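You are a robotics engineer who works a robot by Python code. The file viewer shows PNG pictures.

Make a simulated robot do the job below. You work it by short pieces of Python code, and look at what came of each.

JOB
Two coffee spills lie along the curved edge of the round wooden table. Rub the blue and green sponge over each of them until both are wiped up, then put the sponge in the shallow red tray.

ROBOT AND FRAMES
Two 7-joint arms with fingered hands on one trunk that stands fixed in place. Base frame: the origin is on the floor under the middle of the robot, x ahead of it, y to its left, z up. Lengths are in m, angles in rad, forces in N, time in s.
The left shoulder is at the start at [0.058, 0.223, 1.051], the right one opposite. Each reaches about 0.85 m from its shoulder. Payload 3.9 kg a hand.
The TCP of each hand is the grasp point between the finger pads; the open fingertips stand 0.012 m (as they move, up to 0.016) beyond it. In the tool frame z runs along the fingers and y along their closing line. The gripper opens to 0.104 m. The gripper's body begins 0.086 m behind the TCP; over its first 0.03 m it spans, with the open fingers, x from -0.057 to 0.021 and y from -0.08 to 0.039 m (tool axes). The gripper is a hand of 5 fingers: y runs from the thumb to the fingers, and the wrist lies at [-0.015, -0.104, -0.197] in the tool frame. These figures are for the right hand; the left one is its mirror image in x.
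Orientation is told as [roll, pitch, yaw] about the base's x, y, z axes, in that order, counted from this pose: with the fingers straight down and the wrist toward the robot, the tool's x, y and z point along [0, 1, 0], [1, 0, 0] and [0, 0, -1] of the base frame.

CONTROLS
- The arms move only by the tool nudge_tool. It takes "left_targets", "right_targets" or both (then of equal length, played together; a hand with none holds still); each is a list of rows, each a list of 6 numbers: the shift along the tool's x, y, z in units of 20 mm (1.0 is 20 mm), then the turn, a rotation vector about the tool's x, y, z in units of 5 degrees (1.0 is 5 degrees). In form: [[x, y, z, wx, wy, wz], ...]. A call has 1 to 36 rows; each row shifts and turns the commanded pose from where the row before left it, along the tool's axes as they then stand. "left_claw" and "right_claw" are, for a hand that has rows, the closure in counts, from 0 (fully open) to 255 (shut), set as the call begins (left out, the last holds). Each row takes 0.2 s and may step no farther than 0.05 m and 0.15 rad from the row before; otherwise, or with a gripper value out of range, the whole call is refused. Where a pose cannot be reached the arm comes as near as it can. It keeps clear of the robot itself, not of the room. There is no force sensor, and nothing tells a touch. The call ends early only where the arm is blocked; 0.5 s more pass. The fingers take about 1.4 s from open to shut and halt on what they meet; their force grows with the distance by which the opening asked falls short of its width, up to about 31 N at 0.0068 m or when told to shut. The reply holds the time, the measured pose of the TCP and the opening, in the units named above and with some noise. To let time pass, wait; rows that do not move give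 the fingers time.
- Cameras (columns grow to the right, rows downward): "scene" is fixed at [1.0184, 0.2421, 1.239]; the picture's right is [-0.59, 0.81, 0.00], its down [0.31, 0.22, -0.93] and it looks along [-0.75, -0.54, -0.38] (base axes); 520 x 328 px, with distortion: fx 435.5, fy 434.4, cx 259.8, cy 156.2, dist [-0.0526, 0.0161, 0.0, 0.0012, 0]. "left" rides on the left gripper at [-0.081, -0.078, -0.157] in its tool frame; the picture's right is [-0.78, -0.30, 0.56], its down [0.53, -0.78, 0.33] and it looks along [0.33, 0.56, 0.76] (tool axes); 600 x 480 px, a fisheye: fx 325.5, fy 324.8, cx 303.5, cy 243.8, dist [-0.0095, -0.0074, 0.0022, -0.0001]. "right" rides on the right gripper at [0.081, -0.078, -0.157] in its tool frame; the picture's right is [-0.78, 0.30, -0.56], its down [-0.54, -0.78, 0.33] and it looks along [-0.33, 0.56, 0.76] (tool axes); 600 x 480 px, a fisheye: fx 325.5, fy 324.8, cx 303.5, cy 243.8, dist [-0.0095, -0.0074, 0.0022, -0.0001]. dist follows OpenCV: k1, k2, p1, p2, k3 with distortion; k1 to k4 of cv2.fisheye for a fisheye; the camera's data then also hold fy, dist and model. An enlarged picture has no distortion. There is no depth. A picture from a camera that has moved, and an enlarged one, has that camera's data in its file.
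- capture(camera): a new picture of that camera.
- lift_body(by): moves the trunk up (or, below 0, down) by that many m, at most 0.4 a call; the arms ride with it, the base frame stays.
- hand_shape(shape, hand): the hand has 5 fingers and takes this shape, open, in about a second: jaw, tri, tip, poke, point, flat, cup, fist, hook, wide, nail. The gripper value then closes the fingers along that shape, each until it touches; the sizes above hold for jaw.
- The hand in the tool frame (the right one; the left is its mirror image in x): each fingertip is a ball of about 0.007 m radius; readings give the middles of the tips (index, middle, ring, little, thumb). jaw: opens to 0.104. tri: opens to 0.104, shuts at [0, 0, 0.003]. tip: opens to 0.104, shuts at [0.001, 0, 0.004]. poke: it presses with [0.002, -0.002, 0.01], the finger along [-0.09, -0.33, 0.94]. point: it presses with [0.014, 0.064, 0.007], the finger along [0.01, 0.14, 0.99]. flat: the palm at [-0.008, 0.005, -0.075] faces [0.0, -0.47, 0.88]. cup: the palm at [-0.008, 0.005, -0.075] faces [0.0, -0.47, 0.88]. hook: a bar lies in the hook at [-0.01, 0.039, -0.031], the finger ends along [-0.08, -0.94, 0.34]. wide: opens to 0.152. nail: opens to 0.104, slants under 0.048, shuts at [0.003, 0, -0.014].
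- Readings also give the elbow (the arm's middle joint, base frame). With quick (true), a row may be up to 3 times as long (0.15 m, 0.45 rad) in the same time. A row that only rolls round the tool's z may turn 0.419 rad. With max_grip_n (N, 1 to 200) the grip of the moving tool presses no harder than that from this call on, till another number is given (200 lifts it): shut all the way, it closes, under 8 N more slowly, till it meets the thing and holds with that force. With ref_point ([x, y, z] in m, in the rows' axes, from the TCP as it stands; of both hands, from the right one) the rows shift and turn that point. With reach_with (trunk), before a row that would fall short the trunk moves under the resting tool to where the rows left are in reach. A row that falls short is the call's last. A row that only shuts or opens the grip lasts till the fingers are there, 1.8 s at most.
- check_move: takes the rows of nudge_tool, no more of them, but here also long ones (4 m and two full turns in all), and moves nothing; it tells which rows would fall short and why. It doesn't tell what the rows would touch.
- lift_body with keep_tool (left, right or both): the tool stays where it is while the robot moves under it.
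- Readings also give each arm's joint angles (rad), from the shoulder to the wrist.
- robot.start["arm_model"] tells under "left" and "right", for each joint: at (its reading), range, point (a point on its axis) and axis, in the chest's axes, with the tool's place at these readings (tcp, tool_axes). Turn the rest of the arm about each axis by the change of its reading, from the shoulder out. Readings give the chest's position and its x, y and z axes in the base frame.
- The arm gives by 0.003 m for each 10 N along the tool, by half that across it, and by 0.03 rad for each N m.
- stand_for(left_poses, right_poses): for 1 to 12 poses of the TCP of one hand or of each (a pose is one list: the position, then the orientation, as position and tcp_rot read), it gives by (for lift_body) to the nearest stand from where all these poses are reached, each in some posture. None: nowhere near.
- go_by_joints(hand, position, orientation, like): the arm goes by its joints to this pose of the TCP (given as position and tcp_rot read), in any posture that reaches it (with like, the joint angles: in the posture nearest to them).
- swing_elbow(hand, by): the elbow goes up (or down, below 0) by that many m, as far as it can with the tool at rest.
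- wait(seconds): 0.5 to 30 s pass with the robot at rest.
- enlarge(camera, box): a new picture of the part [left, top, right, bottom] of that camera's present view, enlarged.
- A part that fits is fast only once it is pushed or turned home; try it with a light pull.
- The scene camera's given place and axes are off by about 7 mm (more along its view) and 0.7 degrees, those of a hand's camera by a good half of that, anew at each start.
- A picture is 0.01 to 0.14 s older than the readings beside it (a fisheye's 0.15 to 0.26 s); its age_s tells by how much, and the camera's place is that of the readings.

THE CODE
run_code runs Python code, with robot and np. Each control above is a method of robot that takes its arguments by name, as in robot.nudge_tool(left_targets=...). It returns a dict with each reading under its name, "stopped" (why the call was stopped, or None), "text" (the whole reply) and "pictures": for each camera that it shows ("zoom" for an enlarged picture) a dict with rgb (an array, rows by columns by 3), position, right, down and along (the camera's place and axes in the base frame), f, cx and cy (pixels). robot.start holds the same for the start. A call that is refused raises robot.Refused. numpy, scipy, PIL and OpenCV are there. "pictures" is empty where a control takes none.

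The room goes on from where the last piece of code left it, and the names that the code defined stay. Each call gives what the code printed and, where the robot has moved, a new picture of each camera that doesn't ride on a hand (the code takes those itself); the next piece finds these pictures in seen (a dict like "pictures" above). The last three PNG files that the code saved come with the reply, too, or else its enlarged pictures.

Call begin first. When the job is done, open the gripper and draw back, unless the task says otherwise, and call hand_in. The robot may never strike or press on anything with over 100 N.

Request:
begin()

```text
The code runs in /workdir/runs/start0.
t: 0.0
left_position: [0.4343, -0.0427, 1.0474]
left_tcp_rot: [0.001, 0.002, 0.0]
left_width: 0.1034
left_shape: jaw
left_fingertips: [[-0.0059, 0.0582, 0.0031], [0.0113, 0.0586, 0.0033], [0.0285, 0.0604, 0.0005], [0.0425, 0.0576, -0.0185], [0.0003, -0.0593, 0.0018]]
left_joint angles: [1.948, 0.138, -1.136, 1.831, 1.21, -2.011, 1.517]
left_elbow: [0.3764, 0.2496, 1.1248]
right_position: [0.3254, -0.4278, 1.075]
right_tcp_rot: [0.001, 0.002, -0.001]
right_width: 0.1036
right_shape: jaw
right_fingertips: [[0.0062, 0.0583, 0.004], [-0.0108, 0.0589, 0.0035], [-0.0279, 0.0587, 0.0], [-0.0435, 0.0574, -0.0193], [0.0001, -0.0588, 0.0019]]
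right_joint angles: [0.223, 1.471, 0.932, 2.093, 1.67, -1.906, 0.468]
right_elbow: [0.0704, -0.5534, 1.036]
trunk travel left (down, up): [-0.175, 0.216]
chest position: [0.0196, -0.0019, 1.0567]
chest axes: [[0.9859, 0.0002, -0.1675], [0.0002, 1.0, 0.0022], [0.1675, -0.0022, 0.9859]]
at 0 s; pictures: scene
```

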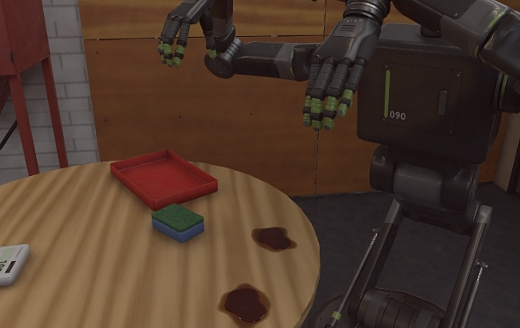

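```python
import numpy as np, cv2
from PIL import Image
print(robot.start.keys())
print(robot.start['arm_model'])
for k,v in robot.start['pictures'].items():
    print(k,{a:b for a,b in v.items() if a!='rgb'})
P={}
for c in ['left','right']:
    r=robot.capture(camera=c)
    P[c]=r['pictures'][c]
    print({a:b for a,b in P[c].items() if a!='rgb'})
    Image.fromarray(P[c]['rgb']).save(c+'.png')
r=robot.enlarge(camera='scene',box=[90,130,350,328])
Image.fromarray(r['pictures']['zoom']['rgb']).save('z.png')
print({a:b for a,b in r['pictures']['zoom'].items() if a!='rgb'})
```

```text
dict_keys(['stopped', 'text', 't', 'left_position', 'left_tcp_rot', 'left_width', 'left_shape', 'left_fingertips', 'left_joint angles', 'left_elbow', 'right_position', 'right_tcp_rot', 'right_width', 'right_shape', 'right_fingertips', 'right_joint angles', 'right_elbow', 'trunk travel left (down, up)', 'chest position', 'chest axes', 'pictures', 'arm_model'])
{'left': {'at': [1.94709, 0.13788, -1.13569, 1.83102, 1.20951, -2.00992, 1.51634], 'range': [[-1.15192, 2.96706], [-0.40143, 2.56563], [-2.56563, 2.56563], [0.03491, 2.51327], [-2.86234, 2.86234], [-2.00713, 2.00713], [-3.00197, 3.00197]], 'point': [[0.039, 0.1559, 0.0002], [0.039, 0.2254, 0.0], [0.1295, 0.2389, 0.0358], [0.3399, 0.2526, 0.1282], [0.3308, 0.1633, 0.1696], [0.2742, -0.0223, 0.2377], [0.3142, -0.0224, 0.1999]], 'axis': [[-0.0004, -1.0, 0.0022], [-0.3684, 0.0022, 0.9297], [-0.9209, -0.1379, -0.3646], [0.3878, -0.4194, -0.8208], [0.2754, 0.9026, -0.331], [-0.6858, -0.0569, -0.7256], [-0.7268, 0.0025, 0.6868]], 'slides': [False, False, False, False, False, False, False], 'tcp': [0.4101, -0.0379, 0.0607], 'tool_axes': [[0.0002, 1.0, -0.0035], [0.9859, 0.0004, 0.1672], [0.1672, -0.0035, -0.9859]]}, 'right': {'at': [0.2241, 1.47149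, 0.93148, 2.093, 1.67028, -1.9066, 0.46827], 'range': [[-1.15192, 2.96706], [-0.40143, 2.56563], [-2.56563, 2.56563], [0.03491, 2.51327], [-2.86234, 2.86234], [-2.00713, 2.00713], [-3.00197, 3.00197]], 'point': [[0.0388, -0.1512, 0.0008], [0.0388, -0.2207, 0.001], [0.041, -0.3186, -0.0083], [0.054, -0.5483, -0.0117], [0.0912, -0.5249, 0.0767], [0.1609, -0.4366, 0.2489], [0.2009, -0.4368, 0.2112]], 'axis': [[-0.0004, -1.0, 0.0022], [-0.9748, -0.0001, -0.2232], [0.0218, -0.9953, -0.0945], [-0.9147, -0.058, 0.3999], [0.3388, 0.429, 0.8373], [0.3099, -0.8912, 0.3312], [0.727, -0.0024, -0.6866]], 'slides': [False, False, False, False, False, False, False], 'tcp': [0.2969, -0.4223, 0.0719], 'tool_axes': [[0.0, 1.0, -0.0034], [0.9859, 0.0006, 0.1674], [0.1674, -0.0034, -0.9859]]}}
scene {'position': array([1.0184, 0.2421, 1.239 ]), 'right': array([-0.5855,  0.8107,  0.    ]), 'down': array([ 0.3055,  0.2206, -0.9263]), 'along': array([-0.7509, -0.5423, -0.3769]), 'f': 435.5, 'cx': 259.8, 'cy': 156.2, 'fy': 434.4, 'dist': array([-0.0526,  0.0161,  0.    ,  0.0012,  0.    ]), 'model': 'radial', 'age_s': 0.084}
right {'position': array([ 0.2479, -0.3466,  1.2328]), 'right': array([ 0.2973, -0.7764,  0.5558]), 'down': array([-0.7766, -0.5353, -0.3323]), 'along': array([ 0.5555, -0.3328, -0.762 ]), 'f': 325.5, 'cx': 303.5, 'cy': 243.8, 'fy': 324.8, 'dist': array([-0.0095, -0.0074,  0.0022, -0.0001]), 'model': 'fisheye', 'age_s': 0.204}
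left {'position': array([ 0.3578, -0.1237,  1.2049]), 'right': array([-0.297 , -0.7761, -0.5563]), 'down': array([-0.7774,  0.5349, -0.3312]), 'along': array([ 0.5546,  0.3341, -0.7621]), 'f': 325.5, 'cx': 303.5, 'cy': 243.8, 'fy': 324.8, 'dist': array([-0.0095, -0.0074,  0.0022, -0.0001]), 'model': 'fisheye', 'age_s': 0.223}
{'position': array([ 0.3578, -0.1237,  1.2049]), 'right': array([-0.297 , -0.7761, -0.5563]), 'down': array([-0.7774,  0.5349, -0.3312]), 'along': array([ 0.5546,  0.3341, -0.7621]), 'f': 325.5, 'cx': 303.5, 'cy': 243.8, 'fy': 324.8, 'dist': array([-0.0095, -0.0074,  0.0022, -0.0001]), 'model': 'fisheye', 'age_s': 0.223}
{'position': array([ 0.2479, -0.3466,  1.2328]), 'right': array([ 0.2973, -0.7764,  0.5558]), 'down': array([-0.7766, -0.5353, -0.3323]), 'along': array([ 0.5555, -0.3328, -0.762 ]), 'f': 325.5, 'cx': 303.5, 'cy': 243.8, 'fy': 324.8, 'dist': array([-0.0095, -0.0074,  0.0022, -0.0001]), 'model': 'fisheye', 'age_s': 0.204}
{'position': array([1.0184, 0.2421, 1.239 ]), 'right': array([-0.5855,  0.8107,  0.    ]), 'down': array([ 0.3055,  0.2206, -0.9263]), 'along': array([-0.7509, -0.5423, -0.3769]), 'f': 707.5, 'cx': 326.3, 'cy': 43.0, 'age_s': 0.084}
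at 0 s; pictures: left.png, right.png, z.png
```

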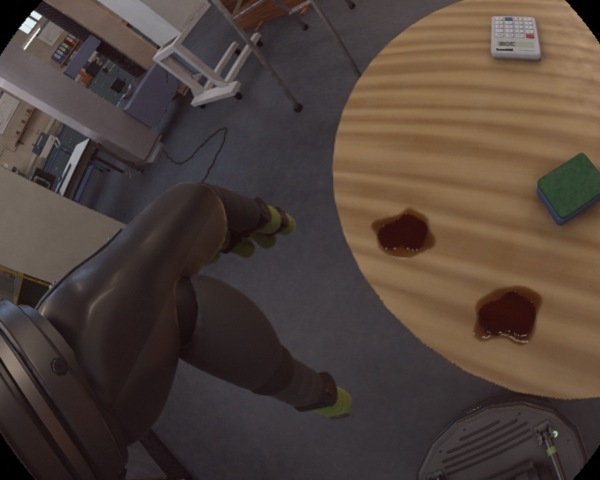

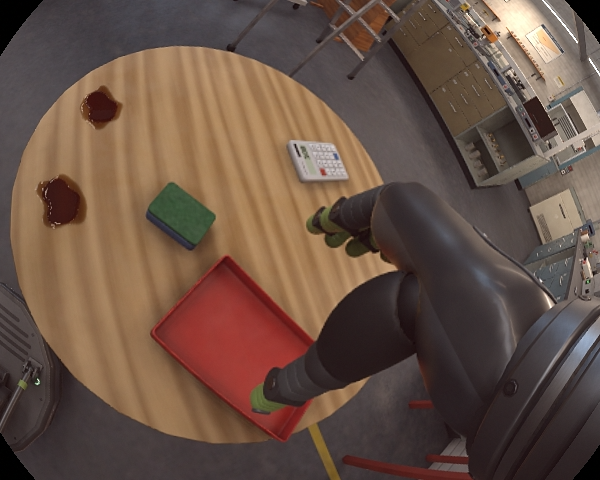

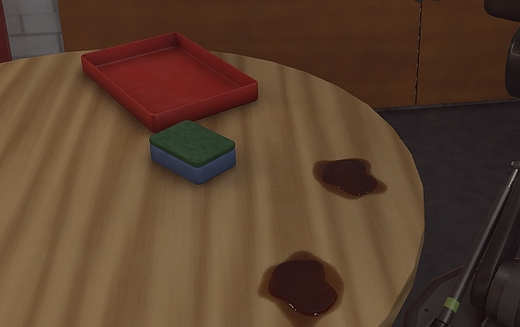

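```python
from scipy.spatial.transform import Rotation as Rot
def camR(p): return np.array([p['right'],p['down'],p['along']]).T
def ray(p,u,v):
    fy=p.get('fy',p['f'])
    K=np.array([[p['f'],0,p['cx']],[0,fy,p['cy']],[0,0,1.]])
    m=p.get('model')
    x,y=(u-p['cx'])/p['f'],(v-p['cy'])/fy
    if m=='fisheye':
        td=np.hypot(x,y); k=p['dist']; th=td
        for i in range(20):
            th=td/(1+k[0]*th**2+k[1]*th**4+k[2]*th**6+k[3]*th**8)
        s=np.sin(th)/max(td,1e-9)
        d=np.array([x*s,y*s,np.cos(th)])
    elif m=='radial':
        q=cv2.undistortPoints(np.array([[[u,v]]],float),K,np.array(p['dist']))[0,0]
        d=np.array([q[0],q[1],1])
    else: d=np.array([x,y,1.])
    d=camR(p)@d
    return np.array(p['position']),d/np.linalg.norm(d)
def proj(p,X):
    X=np.atleast_2d(X).astype(float)
    c=(X-p['position'])@camR(p)
    fy=p.get('fy',p['f']); m=p.get('model')
    if m=='fisheye':
        r=np.hypot(c[:,0],c[:,1]); th=np.arctan2(r,c[:,2]); k=p['dist']
        td=th*(1+k[0]*th**2+k[1]*th**4+k[2]*th**6+k[3]*th**8)
        x=c[:,0]/r*td;y=c[:,1]/r*td
    else:
        x=c[:,0]/c[:,2];y=c[:,1]/c[:,2]
        if m=='radial':
            k1,k2,p1,p2,k3=p['dist']; r2=x*x+y*y; g=1+k1*r2+k2*r2**2+k3*r2**3
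            x,y=x*g+2*p1*x*y+p2*(r2+2*x*x), y*g+p1*(r2+2*y*y)+2*p2*x*y
    return np.c_[p['f']*x+p['cx'],fy*y+p['cy']]
def onz(p,u,v,z):
    o,d=ray(p,u,v); return o+d*(z-o[2])/d[2]
def tri(*obs):
    A=np.zeros((3,3));b=np.zeros(3);rs=[ray(*o) for o in obs]
    for o,d in rs:
        M=np.eye(3)-np.outer(d,d);A+=M;b+=M@o
    X=np.linalg.solve(A,b)
    return X.round(4),[round(float(np.linalg.norm(np.cross(X-o,d))),4) for o,d in rs]
def zoom(c,box,name=None):
    z=robot.enlarge(camera=c,box=box)['pictures']['zoom']
    if name: Image.fromarray(z['rgb']).save(name)
    return z
S0=robot.start['pictures']['scene']
Zl=zoom('left',[490,130,600,240],'zl.png')
Zr=zoom('right',[125,165,235,275],'zr.png')
Zs=zoom('scene',[135,190,225,250],'zs.png')
print(tri((P['left'],403,233),(P['right'],100,106),(S0,245,303)))
print(tri((P['left'],507,314),(P['right'],61,201),(S0,273,238)))
```

```text
(array([ 0.5877, -0.0914,  0.7666]), [0.0012, 0.0048, 0.0052])
(array([ 0.4049, -0.1628,  0.7645]), [0.0027, 0.0031, 0.0049])
at 0 s; pictures: zl.png, zr.png, zs.png
```

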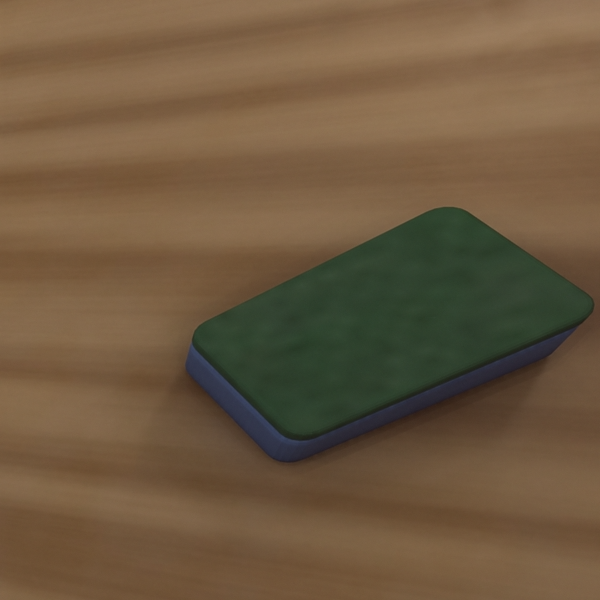

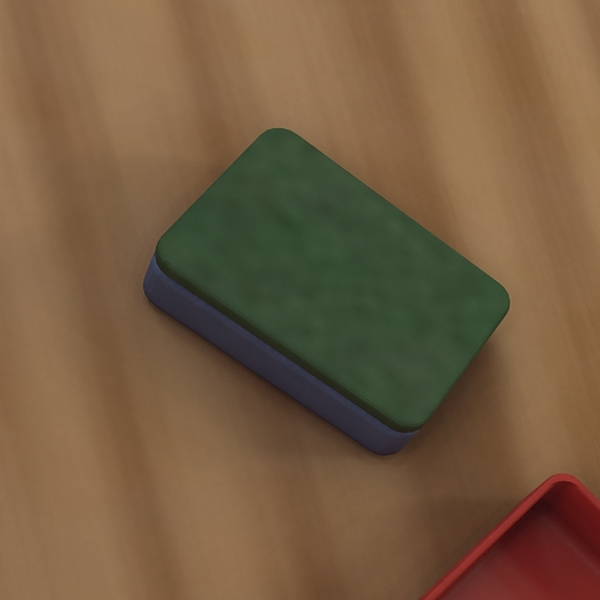

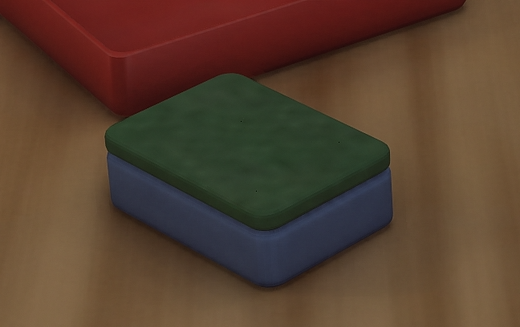

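```python
cs={'A':((277,120),(186,340),(265,220)),'B':((518,298),(452,198),(98,135)),'C':((412,432),(603,305),(232,68)),'D':((148,250),(295,442),(397,148))}
C={}
for k,(a,b,c) in cs.items():
    print(k,tri((Zr,*a),(Zl,*b),(Zs,*c)),tri((Zr,*a),(Zl,*b)))
    C[k]=tri((Zr,*a),(Zl,*b),(Zs,*c))[0]
for a,b in ['AB','BC','CD','DA']: print(a,b,np.linalg.norm(C[a]-C[b]),np.degrees(np.arctan2(*(C[b]-C[a])[1::-1])))
def topdown(p,z,x0=0.2,x1=1.1,y0=-0.8,y1=0.1,res=0.001):
    xs=np.arange(x1,x0,-res);ys=np.arange(y1,y0,-res)
    X,Y=np.meshgrid(xs,ys,indexing='ij')
    uv=proj(p,np.c_[X.ravel(),Y.ravel(),np.full(X.size,z)]).astype(np.float32)
    im=cv2.remap(p['rgb'],uv[:,0].reshape(X.shape),uv[:,1].reshape(X.shape),cv2.INTER_LINEAR)
    im=im.copy()
    for x in np.arange(np.ceil(x0*10)/10,x1,0.1):
        r=int(round((x1-x)/res)); cv2.line(im,(0,r),(im.shape[1],r),(255,255,255),1); cv2.putText(im,'%.1f'%x,(2,r-2),0,0.4,(255,255,0))
    for y in np.arange(np.ceil(y0*10)/10,y1,0.1):
        c=int(round((y1-y)/res)); cv2.line(im,(c,0),(c,im.shape[0]),(255,255,255),1); cv2.putText(im,'%.1f'%y,(c+2,12),0,0.4,(255,255,0))
    return im
for n,p in [('tl',P['left']),('tr',P['right']),('ts',S0)]:
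    Image.fromarray(topdown(p,0.765)).save(n+'.png')
```

```text
A (array([ 0.5249, -0.2933,  0.793 ]), [0.0025, 0.0042, 0.0061]) (array([ 0.522 , -0.2906,  0.7943]), [0.0014, 0.0014])
B (array([ 0.5195, -0.3884,  0.7933]), [0.0041, 0.0019, 0.005]) (array([ 0.5149, -0.3844,  0.7985]), [0.0005, 0.0005])
C (array([ 0.4555, -0.382 ,  0.7956]), [0.0042, 0.002, 0.0059]) (array([ 0.4524, -0.3783,  0.7986]), [0.0006, 0.0006])
D (array([ 0.4619, -0.2887,  0.7945]), [0.0029, 0.0028, 0.0056]) (array([ 0.4599, -0.2863,  0.7951]), [0.0002, 0.0002])
A B 0.09525366134695297 -93.2498982988743
B C 0.06436031385877475 174.28940686250033
C D 0.09352571838804553 86.07589001776356
D A 0.06318552049322698 -4.176090527604553
at 0 s; pictures: tl.png, tr.png, ts.png
```

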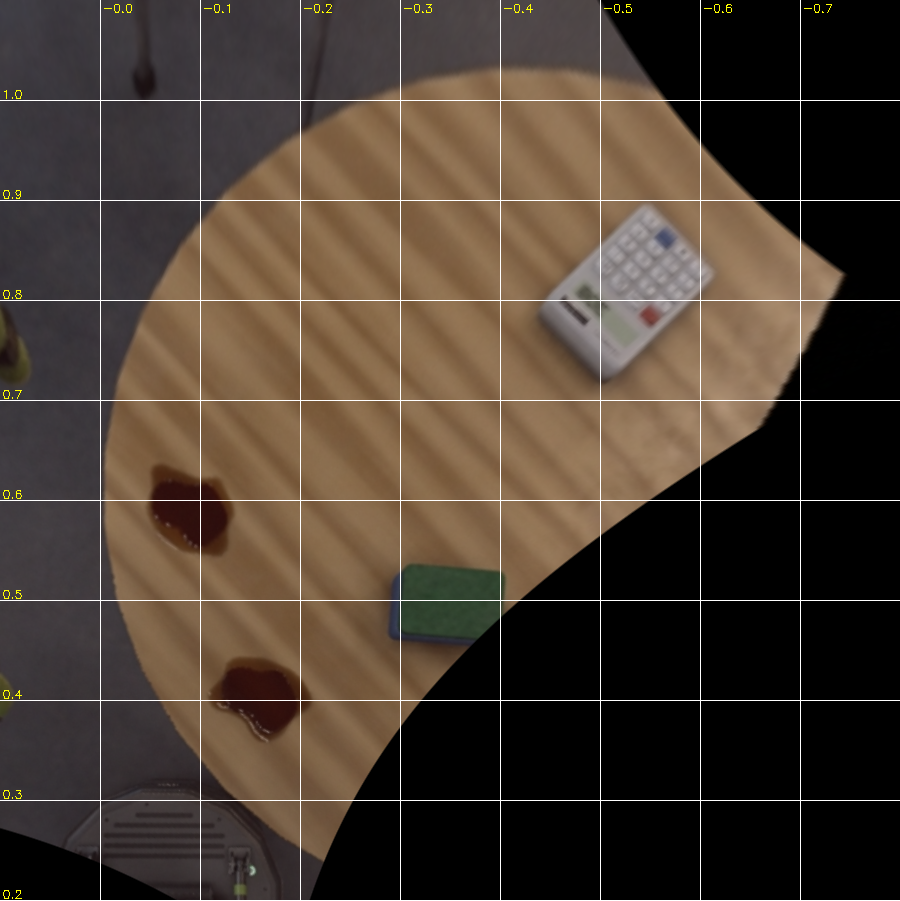

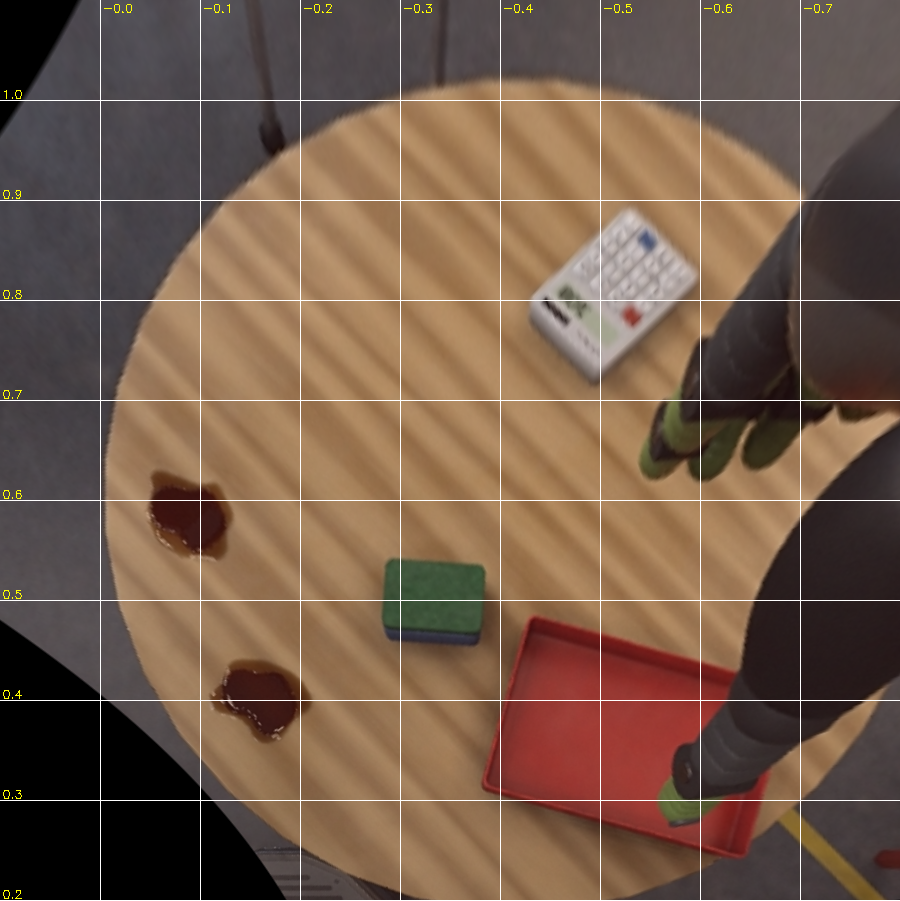

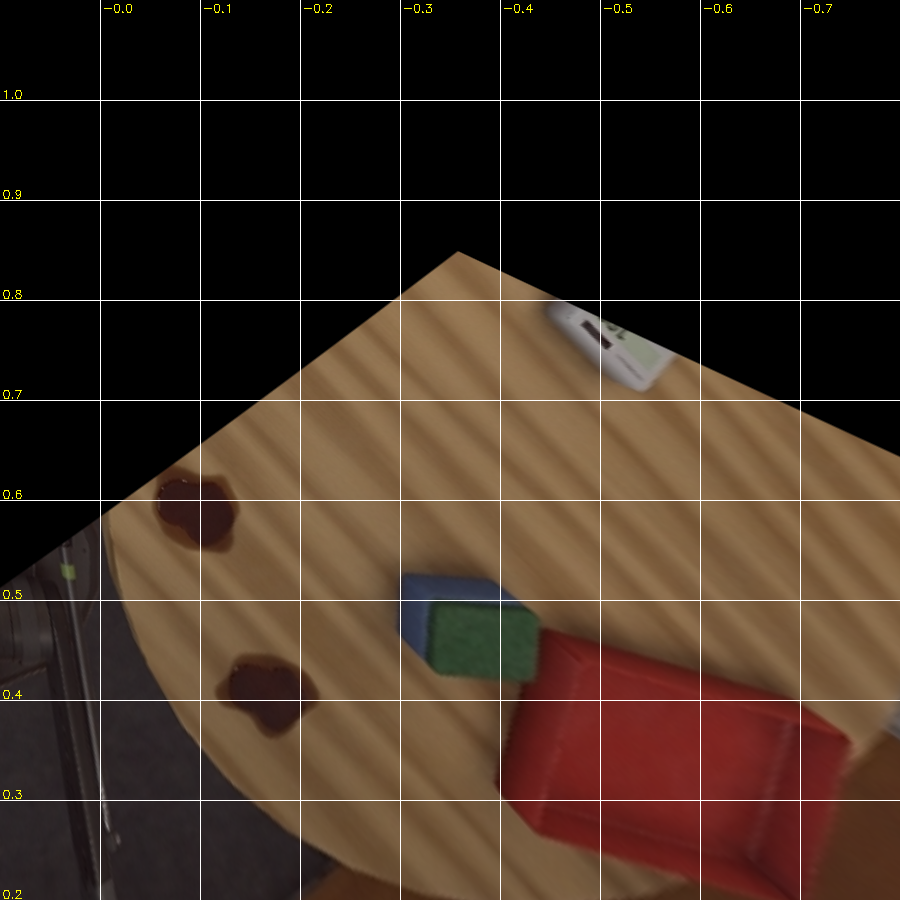

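```python
R0=np.array([[0,1,0],[1,0,0],[0,0,-1.]]).T
def RofE(e): return Rot.from_euler('xyz',e).as_matrix()@R0
def EofR(R): return Rot.from_matrix(R@R0.T).as_euler('xyz')
last=robot.start
cmd={h:(np.array(last[h+'_position'],float),RofE(last[h+'_tcp_rot'])) for h in ['left','right']}
def mkrows(p,R,wps,step=0.03,astep=0.12):
    rows=[]
    for (q,e) in wps:
        q=np.array(q,float); Q=R if e is None else RofE(e)
        rv=Rot.from_matrix(R.T@Q).as_rotvec()
        n=max(1,int(np.ceil(np.linalg.norm(q-p)/step-1e-6)),int(np.ceil(np.linalg.norm(rv)/astep-1e-6)))
        dp=(q-p)/n
        for i in range(n):
            rows.append([float(a) for a in np.r_[R.T@dp/0.02,np.degrees(rv/n)/5]])
            R=R@Rot.from_rotvec(rv/n).as_matrix()
        p=q
    return rows,p,R
def show(r,h):
    print('t',r['t'],h,r[h+'_position'],r[h+'_tcp_rot'],'w',r[h+'_width'],'stop',r['stopped'],'| cmd',cmd[h][0].round(4))
def go(h,wps,step=0.03,astep=0.12,claw=None,quiet=False,**kw):
    global last
    rows,p,R=mkrows(*cmd[h],wps,step,astep)
    for i in range(0,len(rows),36):
        a={h+'_targets':rows[i:i+36]}
        if claw is not None: a[h+'_claw']=claw
        r=robot.nudge_tool(**a,**kw); last=r
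        if r['stopped']:
            print(r['text']); cmd[h]=(np.array(r[h+'_position'],float),RofE(r[h+'_tcp_rot'])); return r
    cmd[h]=(p,R)
    if not quiet: show(r,h)
    return r
def chk(h,wps,step=0.2,astep=0.5):
    rows,p,R=mkrows(*cmd[h],wps,step,astep)
    print(robot.check_move(**{h+'_targets':rows})['text'])
def cap(c,name=None):
    p=robot.capture(camera=c)['pictures'][c]
    if name: Image.fromarray(p['rgb']).save(name)
    return p
y=-0.07
chk('left',[([0.45,0.22,1.05],[0,0,0]),([0.5,0.22,1.0],[0,0,-1.0])])
chk('right',[([0.488,-0.33,0.92],[0,0,y]),([0.488,-0.33,0.787],[0,0,y]),([0.488,-0.33,0.85],[0,0,y]),([0.40,-0.16,0.787],[0,0,y])])
print(robot.stand_for(right_poses=[[0.488,-0.33,0.787,0,0,y],[0.36,-0.12,0.787,0,0,y],[0.64,-0.05,0.787,0,0,y],[0.35,-0.52,0.79,0,0,-0.2]])['text'])
```

```text
every row is in reach
left fingertips at the last pose, as now bent (base frame): [[0.526, 0.169, 0.997], [0.541, 0.178, 0.996], [0.555, 0.186, 1.0], [0.566, 0.197, 1.019], [0.467, 0.271, 0.998]]
every row is in reach
right fingertips at the last pose, as now bent (base frame): [[0.457, -0.156, 0.785], [0.457, -0.173, 0.785], [0.456, -0.19, 0.789], [0.453, -0.205, 0.808], [0.34, -0.154, 0.786]]
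by: 0.1
at 0 s; pictures: scene
```

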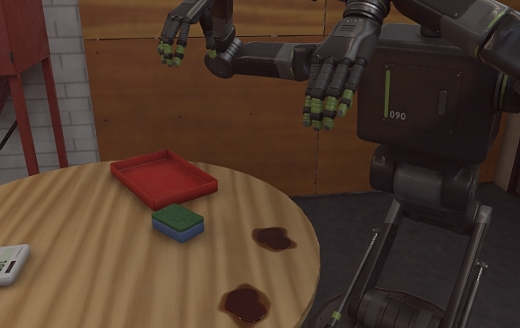

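```python
for w in [[0.36,-0.12,0.787],[0.64,-0.05,0.787],[0.35,-0.52,0.79],[0.33,-0.2,0.787]]:
    print(w); chk('right',[([0.488,-0.33,0.92],[0,0,y]),([w[0],w[1],0.85],[0,0,y]),(w,None)])
go('left',[([0.45,0.22,1.05],[0,0,0]),([0.5,0.22,1.0],[0,0,-1.0])])
go('right',[([0.488,-0.33,0.92],[0,0,y])])
print(last['text'])
L1=cap('left','left.png');R1=cap('right','right.png')
```

```text
[0.36, -0.12, 0.787]
right hand would fall short: row 4, 5 (row 4: joint 4 at its end (1 is at the shoulder); short by 0.065 m and 0.0 rad; the last pose is in reach with the trunk moved by 0.05 m; with reach_with the robot looks for a place from which the rows are in reach)
right fingertips at the last pose, as now bent (base frame): [[0.417, -0.116, 0.785], [0.417, -0.133, 0.784], [0.416, -0.15, 0.788], [0.413, -0.165, 0.807], [0.3, -0.114, 0.786]]
[0.64, -0.05, 0.787]
right hand would fall short: row 4, 5 (row 4: joint 1, 2 at its end (1 is at the shoulder); short by 0.088 m and 0.0 rad; another posture of the arm reaches the last pose; with reach_with the robot looks for a place from which the rows are in reach)
right fingertips at the last pose, as now bent (base frame): [[0.697, -0.046, 0.786], [0.697, -0.063, 0.785], [0.696, -0.08, 0.789], [0.692, -0.095, 0.808], [0.58, -0.044, 0.787]]
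[0.35, -0.52, 0.79]
every row is in reach
right fingertips at the last pose, as now bent (base frame): [[0.408, -0.516, 0.789], [0.407, -0.533, 0.788], [0.406, -0.55, 0.792], [0.403, -0.565, 0.811], [0.29, -0.514, 0.79]]
[0.33, -0.2, 0.787]
right hand would fall short: row 4, 5 (row 4: joint 4 at its end (1 is at the shoulder); short by 0.088 m and 0.0 rad; the last pose is in reach with the trunk moved by 0.1 m; with reach_with the robot looks for a place from which the rows are in reach)
right fingertips at the last pose, as now bent (base frame): [[0.387, -0.196, 0.785], [0.387, -0.213, 0.784], [0.386, -0.23, 0.788], [0.383, -0.245, 0.807], [0.27, -0.194, 0.786]]
t 4.2 left [0.4993, 0.2207, 1.0] [-0.004, 0.0, -1.001] w 0.1038 stop None | cmd [0.5  0.22 1.  ]
t 7.0 right [0.4858, -0.3279, 0.9219] [-0.003, 0.0, -0.07] w 0.1038 stop None | cmd [ 0.488 -0.33   0.92 ]
t: 7.0
left_position: [0.5004, 0.2198, 0.9993]
left_tcp_rot: [-0.003, -0.001, -0.996]
left_width: 0.1038
left_shape: jaw
left_fingertips: [[-0.0059, 0.0582, 0.0031], [0.0113, 0.0586, 0.0033], [0.0285, 0.0604, 0.0005], [0.0425, 0.0576, -0.0185], [0.0003, -0.0593, 0.0018]]
left_joint angles: [1.787, 1.023, -1.182, 1.758, 1.831, -1.36, -0.216]
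left_elbow: [0.2424, 0.4897, 1.068]
right_position: [0.4858, -0.3279, 0.9219]
right_tcp_rot: [-0.003, 0.0, -0.07]
right_width: 0.1038
right_shape: jaw
right_fingertips: [[0.0062, 0.0583, 0.004], [-0.0108, 0.0589, 0.0035], [-0.0279, 0.0587, 0.0], [-0.0435, 0.0574, -0.0193], [0.0001, -0.0588, 0.0019]]
right_joint angles: [-0.379, 1.977, 0.588, 2.105, 1.332, -0.995, 1.002]
right_elbow: [0.1414, -0.5204, 1.1633]
right joints allow a turn about the tool's z of: [2.269, -3.491]
trunk travel left (down, up): [-0.175, 0.216]
chest position: [0.0198, -0.0002, 1.0598]
chest axes: [[0.9865, 0.0001, -0.164], [0.0, 1.0, 0.0002], [0.164, -0.0002, 0.9865]]
at 7 s; pictures: scene, left.png, right.png
```

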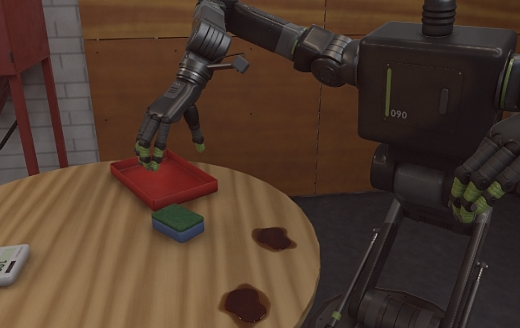

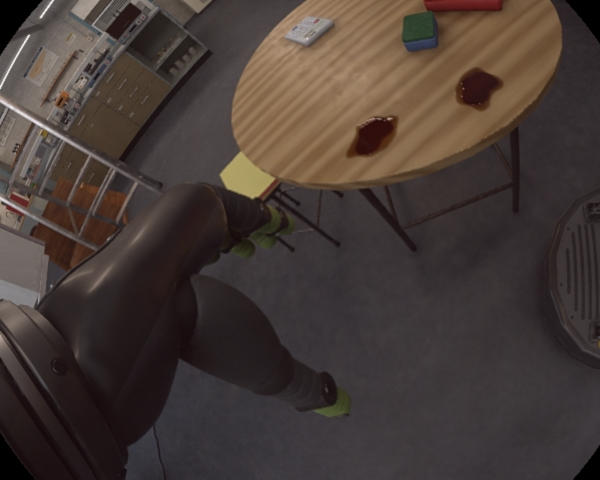

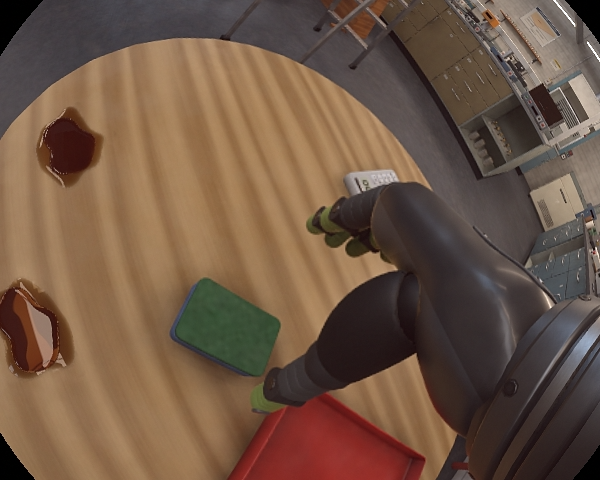

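```python
Zr2=zoom('right',[160,260,295,395],'zr.png')
Zl2=zoom('left',[385,0,460,75],'zl.png')
for yw in [0.3,0.6,0.9,1.2]:
    for w in [[0.36,-0.12,0.787],[0.35,-0.2,0.787],[0.65,-0.05,0.787]]:
        rows,p,R=mkrows(*cmd['right'],[([w[0],w[1],0.85],[0,0,yw]),(w,None)],0.1,0.3)
        print(yw,w,robot.check_move(right_targets=rows)['text'].split('\n')[0])
```

```text
0.3 [0.36, -0.12, 0.787] right hand would fall short: row 3, 4 (row 3: joint 4 at its end (1 is at the shoulder); short by 0.064 m and 0.105 rad; the last pose is in reach with the trunk moved by 0.05 m; with reach_with the robot looks for a place from which the rows are in reach)
0.3 [0.35, -0.2, 0.787] right hand would fall short: row 3, 4 (row 3: joint 4 at its end (1 is at the shoulder); short by 0.056 m and 0.105 rad; the last pose is in reach with the trunk moved by 0.05 m; with reach_with the robot looks for a place from which the rows are in reach)
0.3 [0.65, -0.05, 0.787] right hand would fall short: row 4, 5 (row 4: joint 1, 2 at its end (1 is at the shoulder); short by 0.071 m and 0.087 rad; another posture of the arm reaches the last pose; with reach_with the robot looks for a place from which the rows are in reach)
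0.6 [0.36, -0.12, 0.787] right hand would fall short: row 3, 4 (row 3: joint 4 at its end (1 is at the shoulder); short by 0.033 m and 0.087 rad; another posture of the arm reaches the last pose; with reach_with the robot looks for a place from which the rows are in reach)
0.6 [0.35, -0.2, 0.787] right hand would fall short: row 3, 4 (row 3: joint 4 at its end (1 is at the shoulder); short by 0.031 m and 0.105 rad; the last pose is in reach with the trunk moved by 0.05 m; with reach_with the robot looks for a place from which the rows are in reach)
0.6 [0.65, -0.05, 0.787] right hand would fall short: row 4, 5 (row 4: joint 1, 2 at its end (1 is at the shoulder); short by 0.061 m and 0.122 rad; another posture of the arm reaches the last pose; with reach_with the robot looks for a place from which the rows are in reach)
0.9 [0.36, -0.12, 0.787] every row is in reach
0.9 [0.35, -0.2, 0.787] every row is in reach
0.9 [0.65, -0.05, 0.787] right hand would fall short: row 4, 5 (row 4: joint 1, 2 at its end (1 is at the shoulder); short by 0.059 m and 0.175 rad; another posture of the arm reaches the last pose; with reach_with the robot looks for a place from which the rows are in reach)
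1.2 [0.36, -0.12, 0.787] every row is in reach
1.2 [0.35, -0.2, 0.787] every row is in reach
1.2 [0.65, -0.05, 0.787] right hand would fall short: row 5, 6 (row 5: joint 1, 2 at its end (1 is at the shoulder); short by 0.067 m and 0.244 rad; another posture of the arm reaches the last pose; with reach_with the robot looks for a place from which the rows are in reach)
at 7 s; pictures: scene, zr.png, zl.png
```

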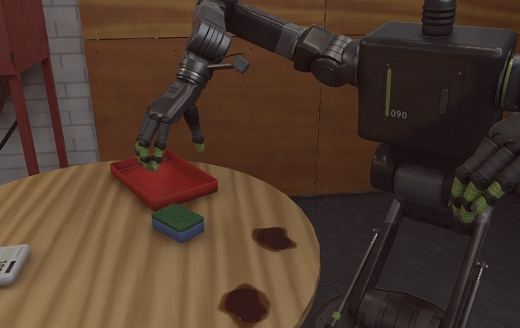

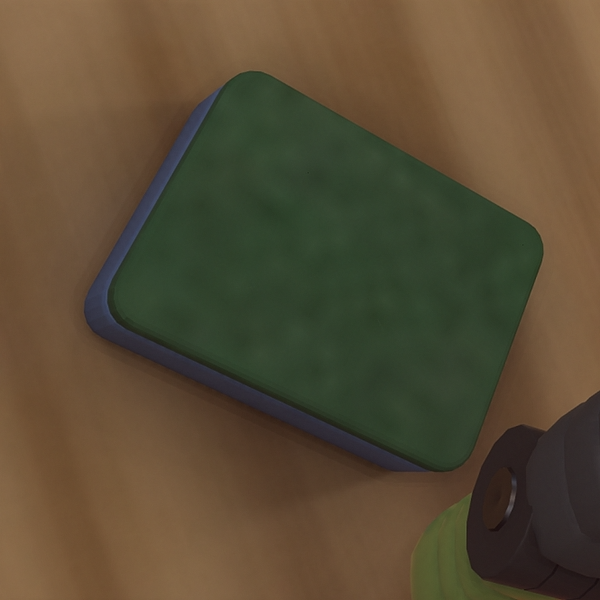

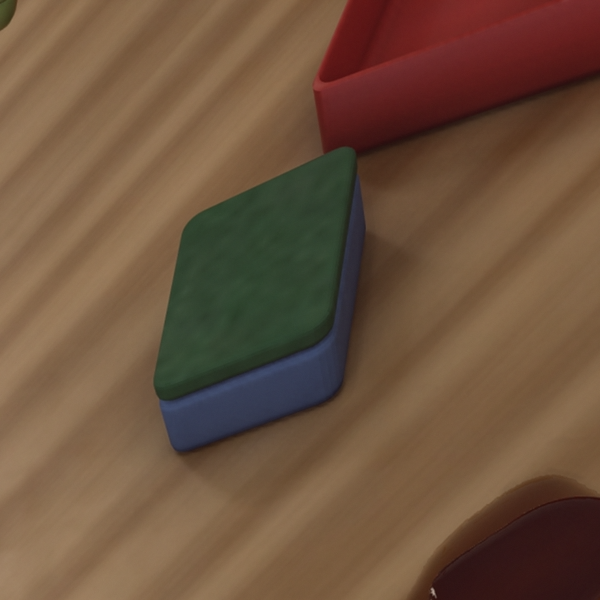

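```python
cs2={'A':((241,60),(152,391)),'B':((550,232),(185,217)),'C':((462,482),(357,140)),'D':((103,312),(329,327))}
for k in cs:
    print(k,tri((Zr,*cs[k][0]),(Zr2,*cs2[k][0])),tri((Zr2,*cs2[k][0]),(Zl2,*cs2[k][1])),tri((Zr,*cs[k][0]),(Zr2,*cs2[k][0]),(Zl,*cs[k][1]),(Zl2,*cs2[k][1])))
AM=robot.start['arm_model']
def fk(h,q,cp,cR):
    m=AM[h]; R=np.eye(3);t=np.zeros(3);pts=[]
    for i in range(7):
        a=np.array(m['axis'][i]);a/=np.linalg.norm(a);p=np.array(m['point'][i])
        pts.append(cp+cR@(R@p+t))
        Ri=Rot.from_rotvec(a*(q[i]-m['at'][i])).as_matrix()
        t=R@(p-Ri@p)+t;R=R@Ri
    return cp+cR@(R@np.array(m['tcp'])+t), cR@R@np.array(m['tool_axes']).T,pts
def chest(r): return np.array(r['chest position']),np.array(r['chest axes']).T
p_,R_,pts=fk('right',last['right_joint angles'],*chest(last));print(p_,EofR(R_),pts[3])
from scipy.optimize import least_squares
def ik(h,p,e,q0,ch,w=0.02):
    rg=np.array(AM[h]['range']);mid=rg.mean(1);hw=(rg[:,1]-rg[:,0])/2
    Q=RofE(e)
    def f(q):
        a,R,_=fk(h,q,*ch)
        return np.r_[(a-p)*10,Rot.from_matrix(R@Q.T).as_rotvec()*2,w*((q-mid)/hw)**3]
    s=least_squares(f,np.clip(q0,rg[:,0]+1e-3,rg[:,1]-1e-3),bounds=(rg[:,0],rg[:,1]))
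    q=s.x
    return q.round(2),round(float(np.linalg.norm(s.fun[:6])),3),round(float(np.min(np.minimum(q-rg[:,0],rg[:,1]-q))),2),fk(h,q,*ch)[2][3].round(2)
ch=chest(last)
for dz in [0,0.1]:
  for yw in [0,0.5,1.0]:
    for w in [[0.488,-0.33,0.787],[0.36,-0.12,0.787],[0.65,-0.05,0.787]]:
        print(dz,yw,w,ik('right',np.array(w)-[0,0,dz],[0,0,yw],np.array(last['right_joint angles']),ch))
```

```text
A (array([ 0.5192, -0.2918,  0.8011]), [0.0001, 0.0001]) (array([ 0.521 , -0.2922,  0.7989]), [0.001, 0.001]) (array([ 0.5206, -0.291 ,  0.7985]), [0.0007, 0.0013, 0.0029, 0.0018])
B (array([ 0.5147, -0.3843,  0.7982]), [0.0001, 0.0001]) (array([ 0.5136, -0.3824,  0.8023]), [0.0003, 0.0003]) (array([ 0.514 , -0.3836,  0.8009]), [0.001, 0.0005, 0.0007, 0.0008])
C (array([ 0.4497, -0.3779,  0.8036]), [0.0003, 0.0003]) (array([ 0.4506, -0.3802,  0.7992]), [0.0001, 0.0001]) (array([ 0.4511, -0.3782,  0.8006]), [0.0004, 0.0014, 0.0017, 0.0006])
D (array([ 0.4562, -0.2877,  0.8035]), [0.0003, 0.0003]) (array([ 0.4583, -0.2893,  0.7952]), [0.0005, 0.0005]) (array([ 0.4586, -0.2871,  0.7969]), [0.0007, 0.0022, 0.0017, 0.0002])
[ 0.48562198 -0.32606128  0.92357819] [-0.00626711  0.00091118 -0.06981681] [ 0.14465516 -0.51720772  1.16592661]
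0 0 [0.488, -0.33, 0.787] (array([-0.65,  2.07,  0.36,  2.08,  0.86, -0.63,  1.34]), 0.0, 0.44, array([ 0.19, -0.5 ,  1.15]))
0 0 [0.36, -0.12, 0.787] (array([-1.09,  2.56,  0.92,  2.51,  0.74, -1.37,  2.11]), 0.06, 0.0, array([ 0.33, -0.39,  1.13]))
0 0 [0.65, -0.05, 0.787] (array([-1.15,  2.57,  1.02,  1.69,  0.96, -0.7 ,  1.5 ]), 0.798, 0.0, array([ 0.34, -0.38,  1.12]))
0 0.5 [0.488, -0.33, 0.787] (array([-0.62,  2.02,  0.33,  1.93,  1.61, -0.35,  0.15]), 0.0, 0.53, array([ 0.18, -0.51,  1.15]))
0 0.5 [0.36, -0.12, 0.787] (array([-0.96,  2.38,  0.73,  2.51,  0.56, -0.9 ,  1.64]), 0.021, 0.0, array([ 0.29, -0.44,  1.15]))
0 0.5 [0.65, -0.05, 0.787] (array([-1.15,  2.57,  0.99,  1.62,  1.19, -0.44,  0.88]), 0.641, 0.0, array([ 0.34, -0.39,  1.12]))
0 1.0 [0.488, -0.33, 0.787] (array([-0.84,  1.99,  0.59,  1.72,  2.35, -0.63, -1.  ]), 0.0, 0.31, array([ 0.19, -0.52,  1.12]))
0 1.0 [0.36, -0.12, 0.787] (array([-0.86,  2.3 ,  0.63,  2.4 ,  0.82, -0.44,  0.92]), 0.0, 0.12, array([ 0.26, -0.46,  1.16]))
0 1.0 [0.65, -0.05, 0.787] (array([-1.15,  2.57,  0.97,  1.52,  2.01, -0.34, -0.3 ]), 0.671, 0.0, array([ 0.34, -0.39,  1.12]))
0.1 0 [0.488, -0.33, 0.787] (array([-0.99,  2.2 ,  0.38,  1.95,  0.36, -0.54,  1.84]), 0.0, 0.16, array([ 0.25, -0.48,  1.12]))
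0.1 0 [0.36, -0.12, 0.787] (array([-1.15,  2.57,  0.59,  2.4 ,  0.37, -1.09,  2.28]), 0.34, 0.0, array([ 0.33, -0.39,  1.11]))
0.1 0 [0.65, -0.05, 0.787] (array([-1.15,  2.57,  0.81,  1.72,  0.73, -0.51,  1.76]), 1.237, 0.0, array([ 0.34, -0.39,  1.11]))
0.1 0.5 [0.488, -0.33, 0.787] (array([-0.96,  2.16,  0.33,  1.81,  0.55, -0.08,  1.22]), 0.0, 0.19, array([ 0.24, -0.49,  1.12]))
0.1 0.5 [0.36, -0.12, 0.787] (array([-1.15,  2.57,  0.51,  2.36,  0.1 , -0.87,  2.02]), 0.066, 0.0, array([ 0.33, -0.39,  1.11]))
0.1 0.5 [0.65, -0.05, 0.787] (array([-1.15,  2.57,  0.77,  1.66,  0.74, -0.27,  1.35]), 1.117, 0.0, array([ 0.34, -0.39,  1.11]))
0.1 1.0 [0.488, -0.33, 0.787] (array([-1.01,  2.24,  0.31,  1.6 ,  0.07,  0.39,  1.35]), 0.0, 0.14, array([ 0.26, -0.47,  1.12]))
0.1 1.0 [0.36, -0.12, 0.787] (array([-1.06,  2.57,  0.38,  2.25,  2.86,  0.43, -1.19]), 0.046, 0.0, array([ 0.33, -0.39,  1.13]))
0.1 1.0 [0.65, -0.05, 0.787] (array([-1.15,  2.57,  0.76,  1.6 ,  1.98, -0.1 , -0.27]), 1.139, 0.0, array([ 0.34, -0.39,  1.11]))
at 7 s; pictures: none, as the robot has not moved
```

```python
for q0 in [[1.5,1.0,-1.2,1.8,1.3,-1.2,1.0],[1.0,0.8,-0.8,1.8,2.0,-1.2,0.3]]:
 for dz in [0,0.1]:
  for yw in [0,0.5,1.0]:
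    for w in [[0.488,-0.33,0.787],[0.36,-0.12,0.787],[0.65,-0.05,0.787],[0.36,-0.53,0.8]]:
        print(dz,yw,w,ik('right',np.array(w)-[0,0,dz],[0,0,yw],np.array(q0),ch))
```

```text
0 0 [0.488, -0.33, 0.787] (array([ 1.07,  1.3 , -1.06,  2.08,  0.89, -1.07,  0.86]), 0.0, 0.44, array([ 0.15, -0.53,  1.  ]))
0 0 [0.36, -0.12, 0.787] (array([ 1.72,  0.72, -1.89,  2.51,  0.69, -1.57,  1.87]), 0.059, 0.0, array([ 0.32, -0.42,  1.05]))
0 0 [0.65, -0.05, 0.787] (array([ 1.51,  0.33, -1.43,  1.35,  0.78, -1.25,  1.09]), 0.0, 0.73, array([ 0.37, -0.31,  0.99]))
0 0 [0.36, -0.53, 0.8] (array([ 1.09,  1.95, -1.33,  1.96,  1.62, -0.5 ,  0.05]), 0.0, 0.55, array([-0.02, -0.53,  1.12]))
0 0.5 [0.488, -0.33, 0.787] (array([ 0.93,  1.31, -0.87,  1.93,  1.33, -0.91,  0.06]), 0.0, 0.58, array([ 0.14, -0.53,  0.99]))
0 0.5 [0.36, -0.12, 0.787] (array([ 1.37,  0.99, -1.51,  2.51,  0.7 , -1.26,  1.1 ]), 0.02, 0.0, array([ 0.24, -0.48,  0.99]))
0 0.5 [0.65, -0.05, 0.787] (array([ 1.42,  0.4 , -1.27,  1.32,  1.  , -1.06,  0.41]), 0.0, 0.8, array([ 0.35, -0.33,  0.96]))
0 0.5 [0.36, -0.53, 0.8] (array([ 1.49,  1.86, -1.58,  1.75,  2.09, -0.83, -0.86]), 0.0, 0.71, array([-0.01, -0.54,  1.07]))
0 1.0 [0.488, -0.33, 0.787] (array([ 0.92,  1.21, -0.77,  1.72,  1.71, -1.11, -0.69]), 0.0, 0.8, array([ 0.16, -0.52,  0.97]))
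0 1.0 [0.36, -0.12, 0.787] (array([ 1.13,  1.06, -1.19,  2.4 ,  1.08, -1.05,  0.31]), 0.0, 0.12, array([ 0.21, -0.5 ,  0.96]))
0 1.0 [0.65, -0.05, 0.787] (array([ 1.4 ,  0.35, -1.16,  1.1 ,  1.39, -1.07, -0.38]), 0.0, 0.76, array([ 0.36, -0.32,  0.96]))
0 1.0 [0.36, -0.53, 0.8] (array([ 1.4 ,  1.72, -1.47,  1.52,  2.29, -1.16, -1.42]), 0.0, 0.57, array([ 0.03, -0.55,  1.07]))
0.1 0 [0.488, -0.33, 0.787] (array([ 0.72,  1.18, -0.92,  1.95,  0.65, -0.93,  0.88]), 0.0, 0.56, array([ 0.14, -0.52,  0.94]))
0.1 0 [0.36, -0.12, 0.787] (array([ 0.79,  0.76, -1.33,  2.37,  0.15, -1.62,  1.4 ]), 0.0, 0.14, array([ 0.21, -0.43,  0.86]))
0.1 0 [0.65, -0.05, 0.787] (array([ 1.25,  0.27, -1.31,  1.22,  0.55, -1.14,  1.03]), 0.0, 0.67, array([ 0.34, -0.29,  0.91]))
0.1 0 [0.36, -0.53, 0.8] (array([ 0.32,  1.84, -1.  ,  1.85,  0.96, -0.08,  0.76]), 0.0, 0.66, array([ 0.06, -0.54,  1.13]))
0.1 0.5 [0.488, -0.33, 0.787] (array([ 0.64,  1.19, -0.78,  1.81,  1.18, -0.76,  0.  ]), 0.0, 0.71, array([ 0.13, -0.52,  0.94]))
0.1 0.5 [0.36, -0.12, 0.787] (array([ 0.72,  0.92, -1.18,  2.36,  0.37, -1.19,  0.87]), 0.0, 0.16, array([ 0.18, -0.47,  0.88]))
0.1 0.5 [0.65, -0.05, 0.787] (array([ 1.21,  0.33, -1.19,  1.18,  0.85, -0.93,  0.33]), 0.0, 0.73, array([ 0.34, -0.31,  0.9 ]))
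0.1 0.5 [0.36, -0.53, 0.8] (array([ 1.29,  1.73, -1.72,  1.64,  2.33, -0.54, -1.16]), 0.0, 0.53, array([ 0.03, -0.55,  1.07]))
0.1 1.0 [0.488, -0.33, 0.787] (array([ 0.65,  1.06, -0.63,  1.6 ,  1.59, -1.03, -0.83]), 0.0, 0.92, array([ 0.15, -0.5 ,  0.91]))
0.1 1.0 [0.36, -0.12, 0.787] (array([ 0.73,  0.97, -1.07,  2.25,  0.84, -0.94,  0.16]), 0.0, 0.26, array([ 0.17, -0.48,  0.89]))
0.1 1.0 [0.65, -0.05, 0.787] (array([ 1.23,  0.28, -1.1 ,  0.95,  1.32, -0.95, -0.54]), 0.0, 0.68, array([ 0.34, -0.29,  0.91]))
0.1 1.0 [0.36, -0.53, 0.8] (array([ 0.88,  1.61, -1.28,  1.41,  2.48, -0.94, -1.67]), 0.0, 0.38, array([ 0.07, -0.55,  1.05]))
0 0 [0.488, -0.33, 0.787] (array([ 1.07,  1.3 , -1.06,  2.08,  0.89, -1.07,  0.86]), 0.0, 0.44, array([ 0.15, -0.53,  1.  ]))
0 0 [0.36, -0.12, 0.787] (array([ 1.72,  0.72, -1.89,  2.51,  0.69, -1.57,  1.87]), 0.059, 0.0, array([ 0.32, -0.42,  1.05]))
0 0 [0.65, -0.05, 0.787] (array([ 1.51,  0.33, -1.43,  1.35,  0.78, -1.25,  1.09]), 0.0, 0.73, array([ 0.37, -0.31,  0.99]))
0 0 [0.36, -0.53, 0.8] (array([-0.37,  0.93,  0.87,  1.96,  1.2 , -1.32, -0.11]), 0.0, 0.55, array([-0.02, -0.49,  0.89]))
0 0.5 [0.488, -0.33, 0.787] (array([ 0.93,  1.31, -0.87,  1.93,  1.33, -0.91,  0.06]), 0.0, 0.58, array([ 0.14, -0.53,  0.99]))
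0 0.5 [0.36, -0.12, 0.787] (array([ 1.37,  0.99, -1.51,  2.51,  0.7 , -1.26,  1.1 ]), 0.02, 0.0, array([ 0.24, -0.48,  0.99]))
0 0.5 [0.65, -0.05, 0.787] (array([ 1.42,  0.4 , -1.27,  1.32,  1.  , -1.06,  0.41]), 0.0, 0.8, array([ 0.35, -0.33,  0.96]))
0 0.5 [0.36, -0.53, 0.8] (array([-0.36,  1.05,  0.83,  1.75,  1.57, -1.37, -0.7 ]), 0.0, 0.64, array([-0.01, -0.51,  0.92]))
0 1.0 [0.488, -0.33, 0.787] (array([ 0.92,  1.21, -0.77,  1.72,  1.71, -1.11, -0.69]), 0.0, 0.8, array([ 0.16, -0.52,  0.97]))
0 1.0 [0.36, -0.12, 0.787] (array([ 1.13,  1.06, -1.19,  2.4 ,  1.08, -1.05,  0.31]), 0.0, 0.12, array([ 0.21, -0.5 ,  0.96]))
0 1.0 [0.65, -0.05, 0.787] (array([ 1.4 ,  0.35, -1.16,  1.1 ,  1.39, -1.07, -0.38]), 0.0, 0.76, array([ 0.36, -0.32,  0.96]))
0 1.0 [0.36, -0.53, 0.8] (array([-0.31,  1.24,  0.65,  1.52,  1.88, -1.48, -1.23]), 0.0, 0.52, array([ 0.03, -0.53,  0.96]))
0.1 0 [0.488, -0.33, 0.787] (array([ 0.72,  1.18, -0.92,  1.95,  0.65, -0.93,  0.88]), 0.0, 0.56, array([ 0.14, -0.52,  0.94]))
0.1 0 [0.36, -0.12, 0.787] (array([ 0.79,  0.76, -1.33,  2.37,  0.15, -1.62,  1.4 ]), 0.0, 0.14, array([ 0.21, -0.43,  0.86]))
0.1 0 [0.65, -0.05, 0.787] (array([ 1.25,  0.27, -1.31,  1.22,  0.55, -1.14,  1.03]), 0.0, 0.67, array([ 0.34, -0.29,  0.91]))
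0.1 0 [0.36, -0.53, 0.8] (array([-0.14,  1.97, -0.73,  1.85,  1.9 ,  0.15, -0.03]), 0.0, 0.59, array([ 0.11, -0.53,  1.16]))
0.1 0.5 [0.488, -0.33, 0.787] (array([ 0.64,  1.19, -0.78,  1.81,  1.18, -0.76,  0.  ]), 0.0, 0.71, array([ 0.13, -0.52,  0.94]))
0.1 0.5 [0.36, -0.12, 0.787] (array([ 0.72,  0.92, -1.18,  2.36,  0.37, -1.19,  0.87]), 0.0, 0.16, array([ 0.18, -0.47,  0.88]))
0.1 0.5 [0.65, -0.05, 0.787] (array([ 1.21,  0.33, -1.19,  1.18,  0.85, -0.93,  0.33]), 0.0, 0.73, array([ 0.34, -0.31,  0.9 ]))
0.1 0.5 [0.36, -0.53, 0.8] (array([ 1.29,  1.73, -1.72,  1.64,  2.33, -0.54, -1.16]), 0.0, 0.53, array([ 0.03, -0.55,  1.07]))
0.1 1.0 [0.488, -0.33, 0.787] (array([ 0.65,  1.06, -0.63,  1.6 ,  1.59, -1.03, -0.83]), 0.0, 0.92, array([ 0.15, -0.5 ,  0.91]))
0.1 1.0 [0.36, -0.12, 0.787] (array([ 0.73,  0.97, -1.07,  2.25,  0.84, -0.94,  0.16]), 0.0, 0.26, array([ 0.17, -0.48,  0.89]))
0.1 1.0 [0.65, -0.05, 0.787] (array([ 1.23,  0.28, -1.1 ,  0.95,  1.32, -0.95, -0.54]), 0.0, 0.68, array([ 0.34, -0.29,  0.91]))
0.1 1.0 [0.36, -0.53, 0.8] (array([ 0.88,  1.61, -1.28,  1.41,  2.48, -0.94, -1.67]), 0.0, 0.38, array([ 0.07, -0.55,  1.05]))
at 7 s; pictures: none, as the robot has not moved
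```

```python
def sync(r):
    global last
    last=r
    for h in ['left','right']: cmd[h]=(np.array(r[h+'_position'],float),RofE(r[h+'_tcp_rot']))
r=robot.lift_body(by=0.1);print(r['text']);sync(r)
q,e,m,el=ik('right',np.array([0.488,-0.33,0.98]),[0,0,y],np.array([0.9,1.2,-0.9,1.95,0.9,-1.1,0.8]),chest(r));print(q,e,m,el)
r=robot.go_by_joints(hand='right',position=[0.488,-0.33,0.98],orientation=[0,0,y],like=[float(a) for a in q]);print(r['text']);sync(r)
```

```text
t: 8.9
left_position: [0.5009, 0.2204, 1.0973]
left_tcp_rot: [0.003, 0.001, -0.996]
left_width: 0.1038
left_shape: jaw
left_fingertips: [[-0.0059, 0.0582, 0.0031], [0.0113, 0.0586, 0.0033], [0.0285, 0.0604, 0.0005], [0.0425, 0.0576, -0.0185], [0.0003, -0.0593, 0.0018]]
left_joint angles: [1.374, 0.829, -0.747, 1.632, 1.597, -1.59, -0.253]
left_elbow: [0.2513, 0.4543, 1.1198]
right_position: [0.4872, -0.3272, 1.0214]
right_tcp_rot: [-0.003, 0.003, -0.069]
right_width: 0.1038
right_shape: jaw
right_fingertips: [[0.0062, 0.0583, 0.004], [-0.0108, 0.0589, 0.0035], [-0.0279, 0.0587, 0.0], [-0.0435, 0.0574, -0.0193], [0.0001, -0.0588, 0.0019]]
right_joint angles: [-0.475, 2.189, 0.414, 1.983, 1.419, -0.768, 1.021]
right_elbow: [0.1394, -0.4852, 1.3191]
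trunk travel left (down, up): [-0.275, 0.116]
chest position: [-0.0136, 0.0005, 1.1599]
chest axes: [[0.9987, 0.0, -0.0511], [0.0, 1.0, 0.0003], [0.0511, -0.0003, 0.9987]]
[ 1.42  1.24 -1.27  1.99  1.08 -1.25  0.86] 0.0 0.52 [ 0.15 -0.52  1.14]
t: 12.9
left_position: [0.5001, 0.2213, 1.0991]
left_tcp_rot: [0.004, -0.001, -0.996]
left_width: 0.1038
left_shape: jaw
left_fingertips: [[-0.0059, 0.0582, 0.0031], [0.0113, 0.0586, 0.0033], [0.0285, 0.0604, 0.0005], [0.0425, 0.0576, -0.0185], [0.0003, -0.0593, 0.0018]]
left_joint angles: [1.361, 0.82, -0.73, 1.634, 1.587, -1.6, -0.253]
left_elbow: [0.2509, 0.4566, 1.1161]
right_position: [0.488, -0.3296, 0.9803]
right_tcp_rot: [0.001, 0.0, -0.072]
right_width: 0.1038
right_shape: jaw
right_fingertips: [[0.0062, 0.0583, 0.004], [-0.0108, 0.0589, 0.0035], [-0.0279, 0.0587, 0.0], [-0.0435, 0.0574, -0.0193], [0.0001, -0.0588, 0.0019]]
right_joint angles: [1.351, 1.232, -1.196, 1.993, 1.065, -1.272, 0.85]
right_elbow: [0.1477, -0.5263, 1.1349]
trunk travel left (down, up): [-0.275, 0.116]
chest position: [-0.0144, -0.0008, 1.1635]
chest axes: [[0.9988, 0.0, -0.0498], [0.0, 1.0, 0.0003], [0.0498, -0.0003, 0.9988]]
at 13 s; pictures: scene
```

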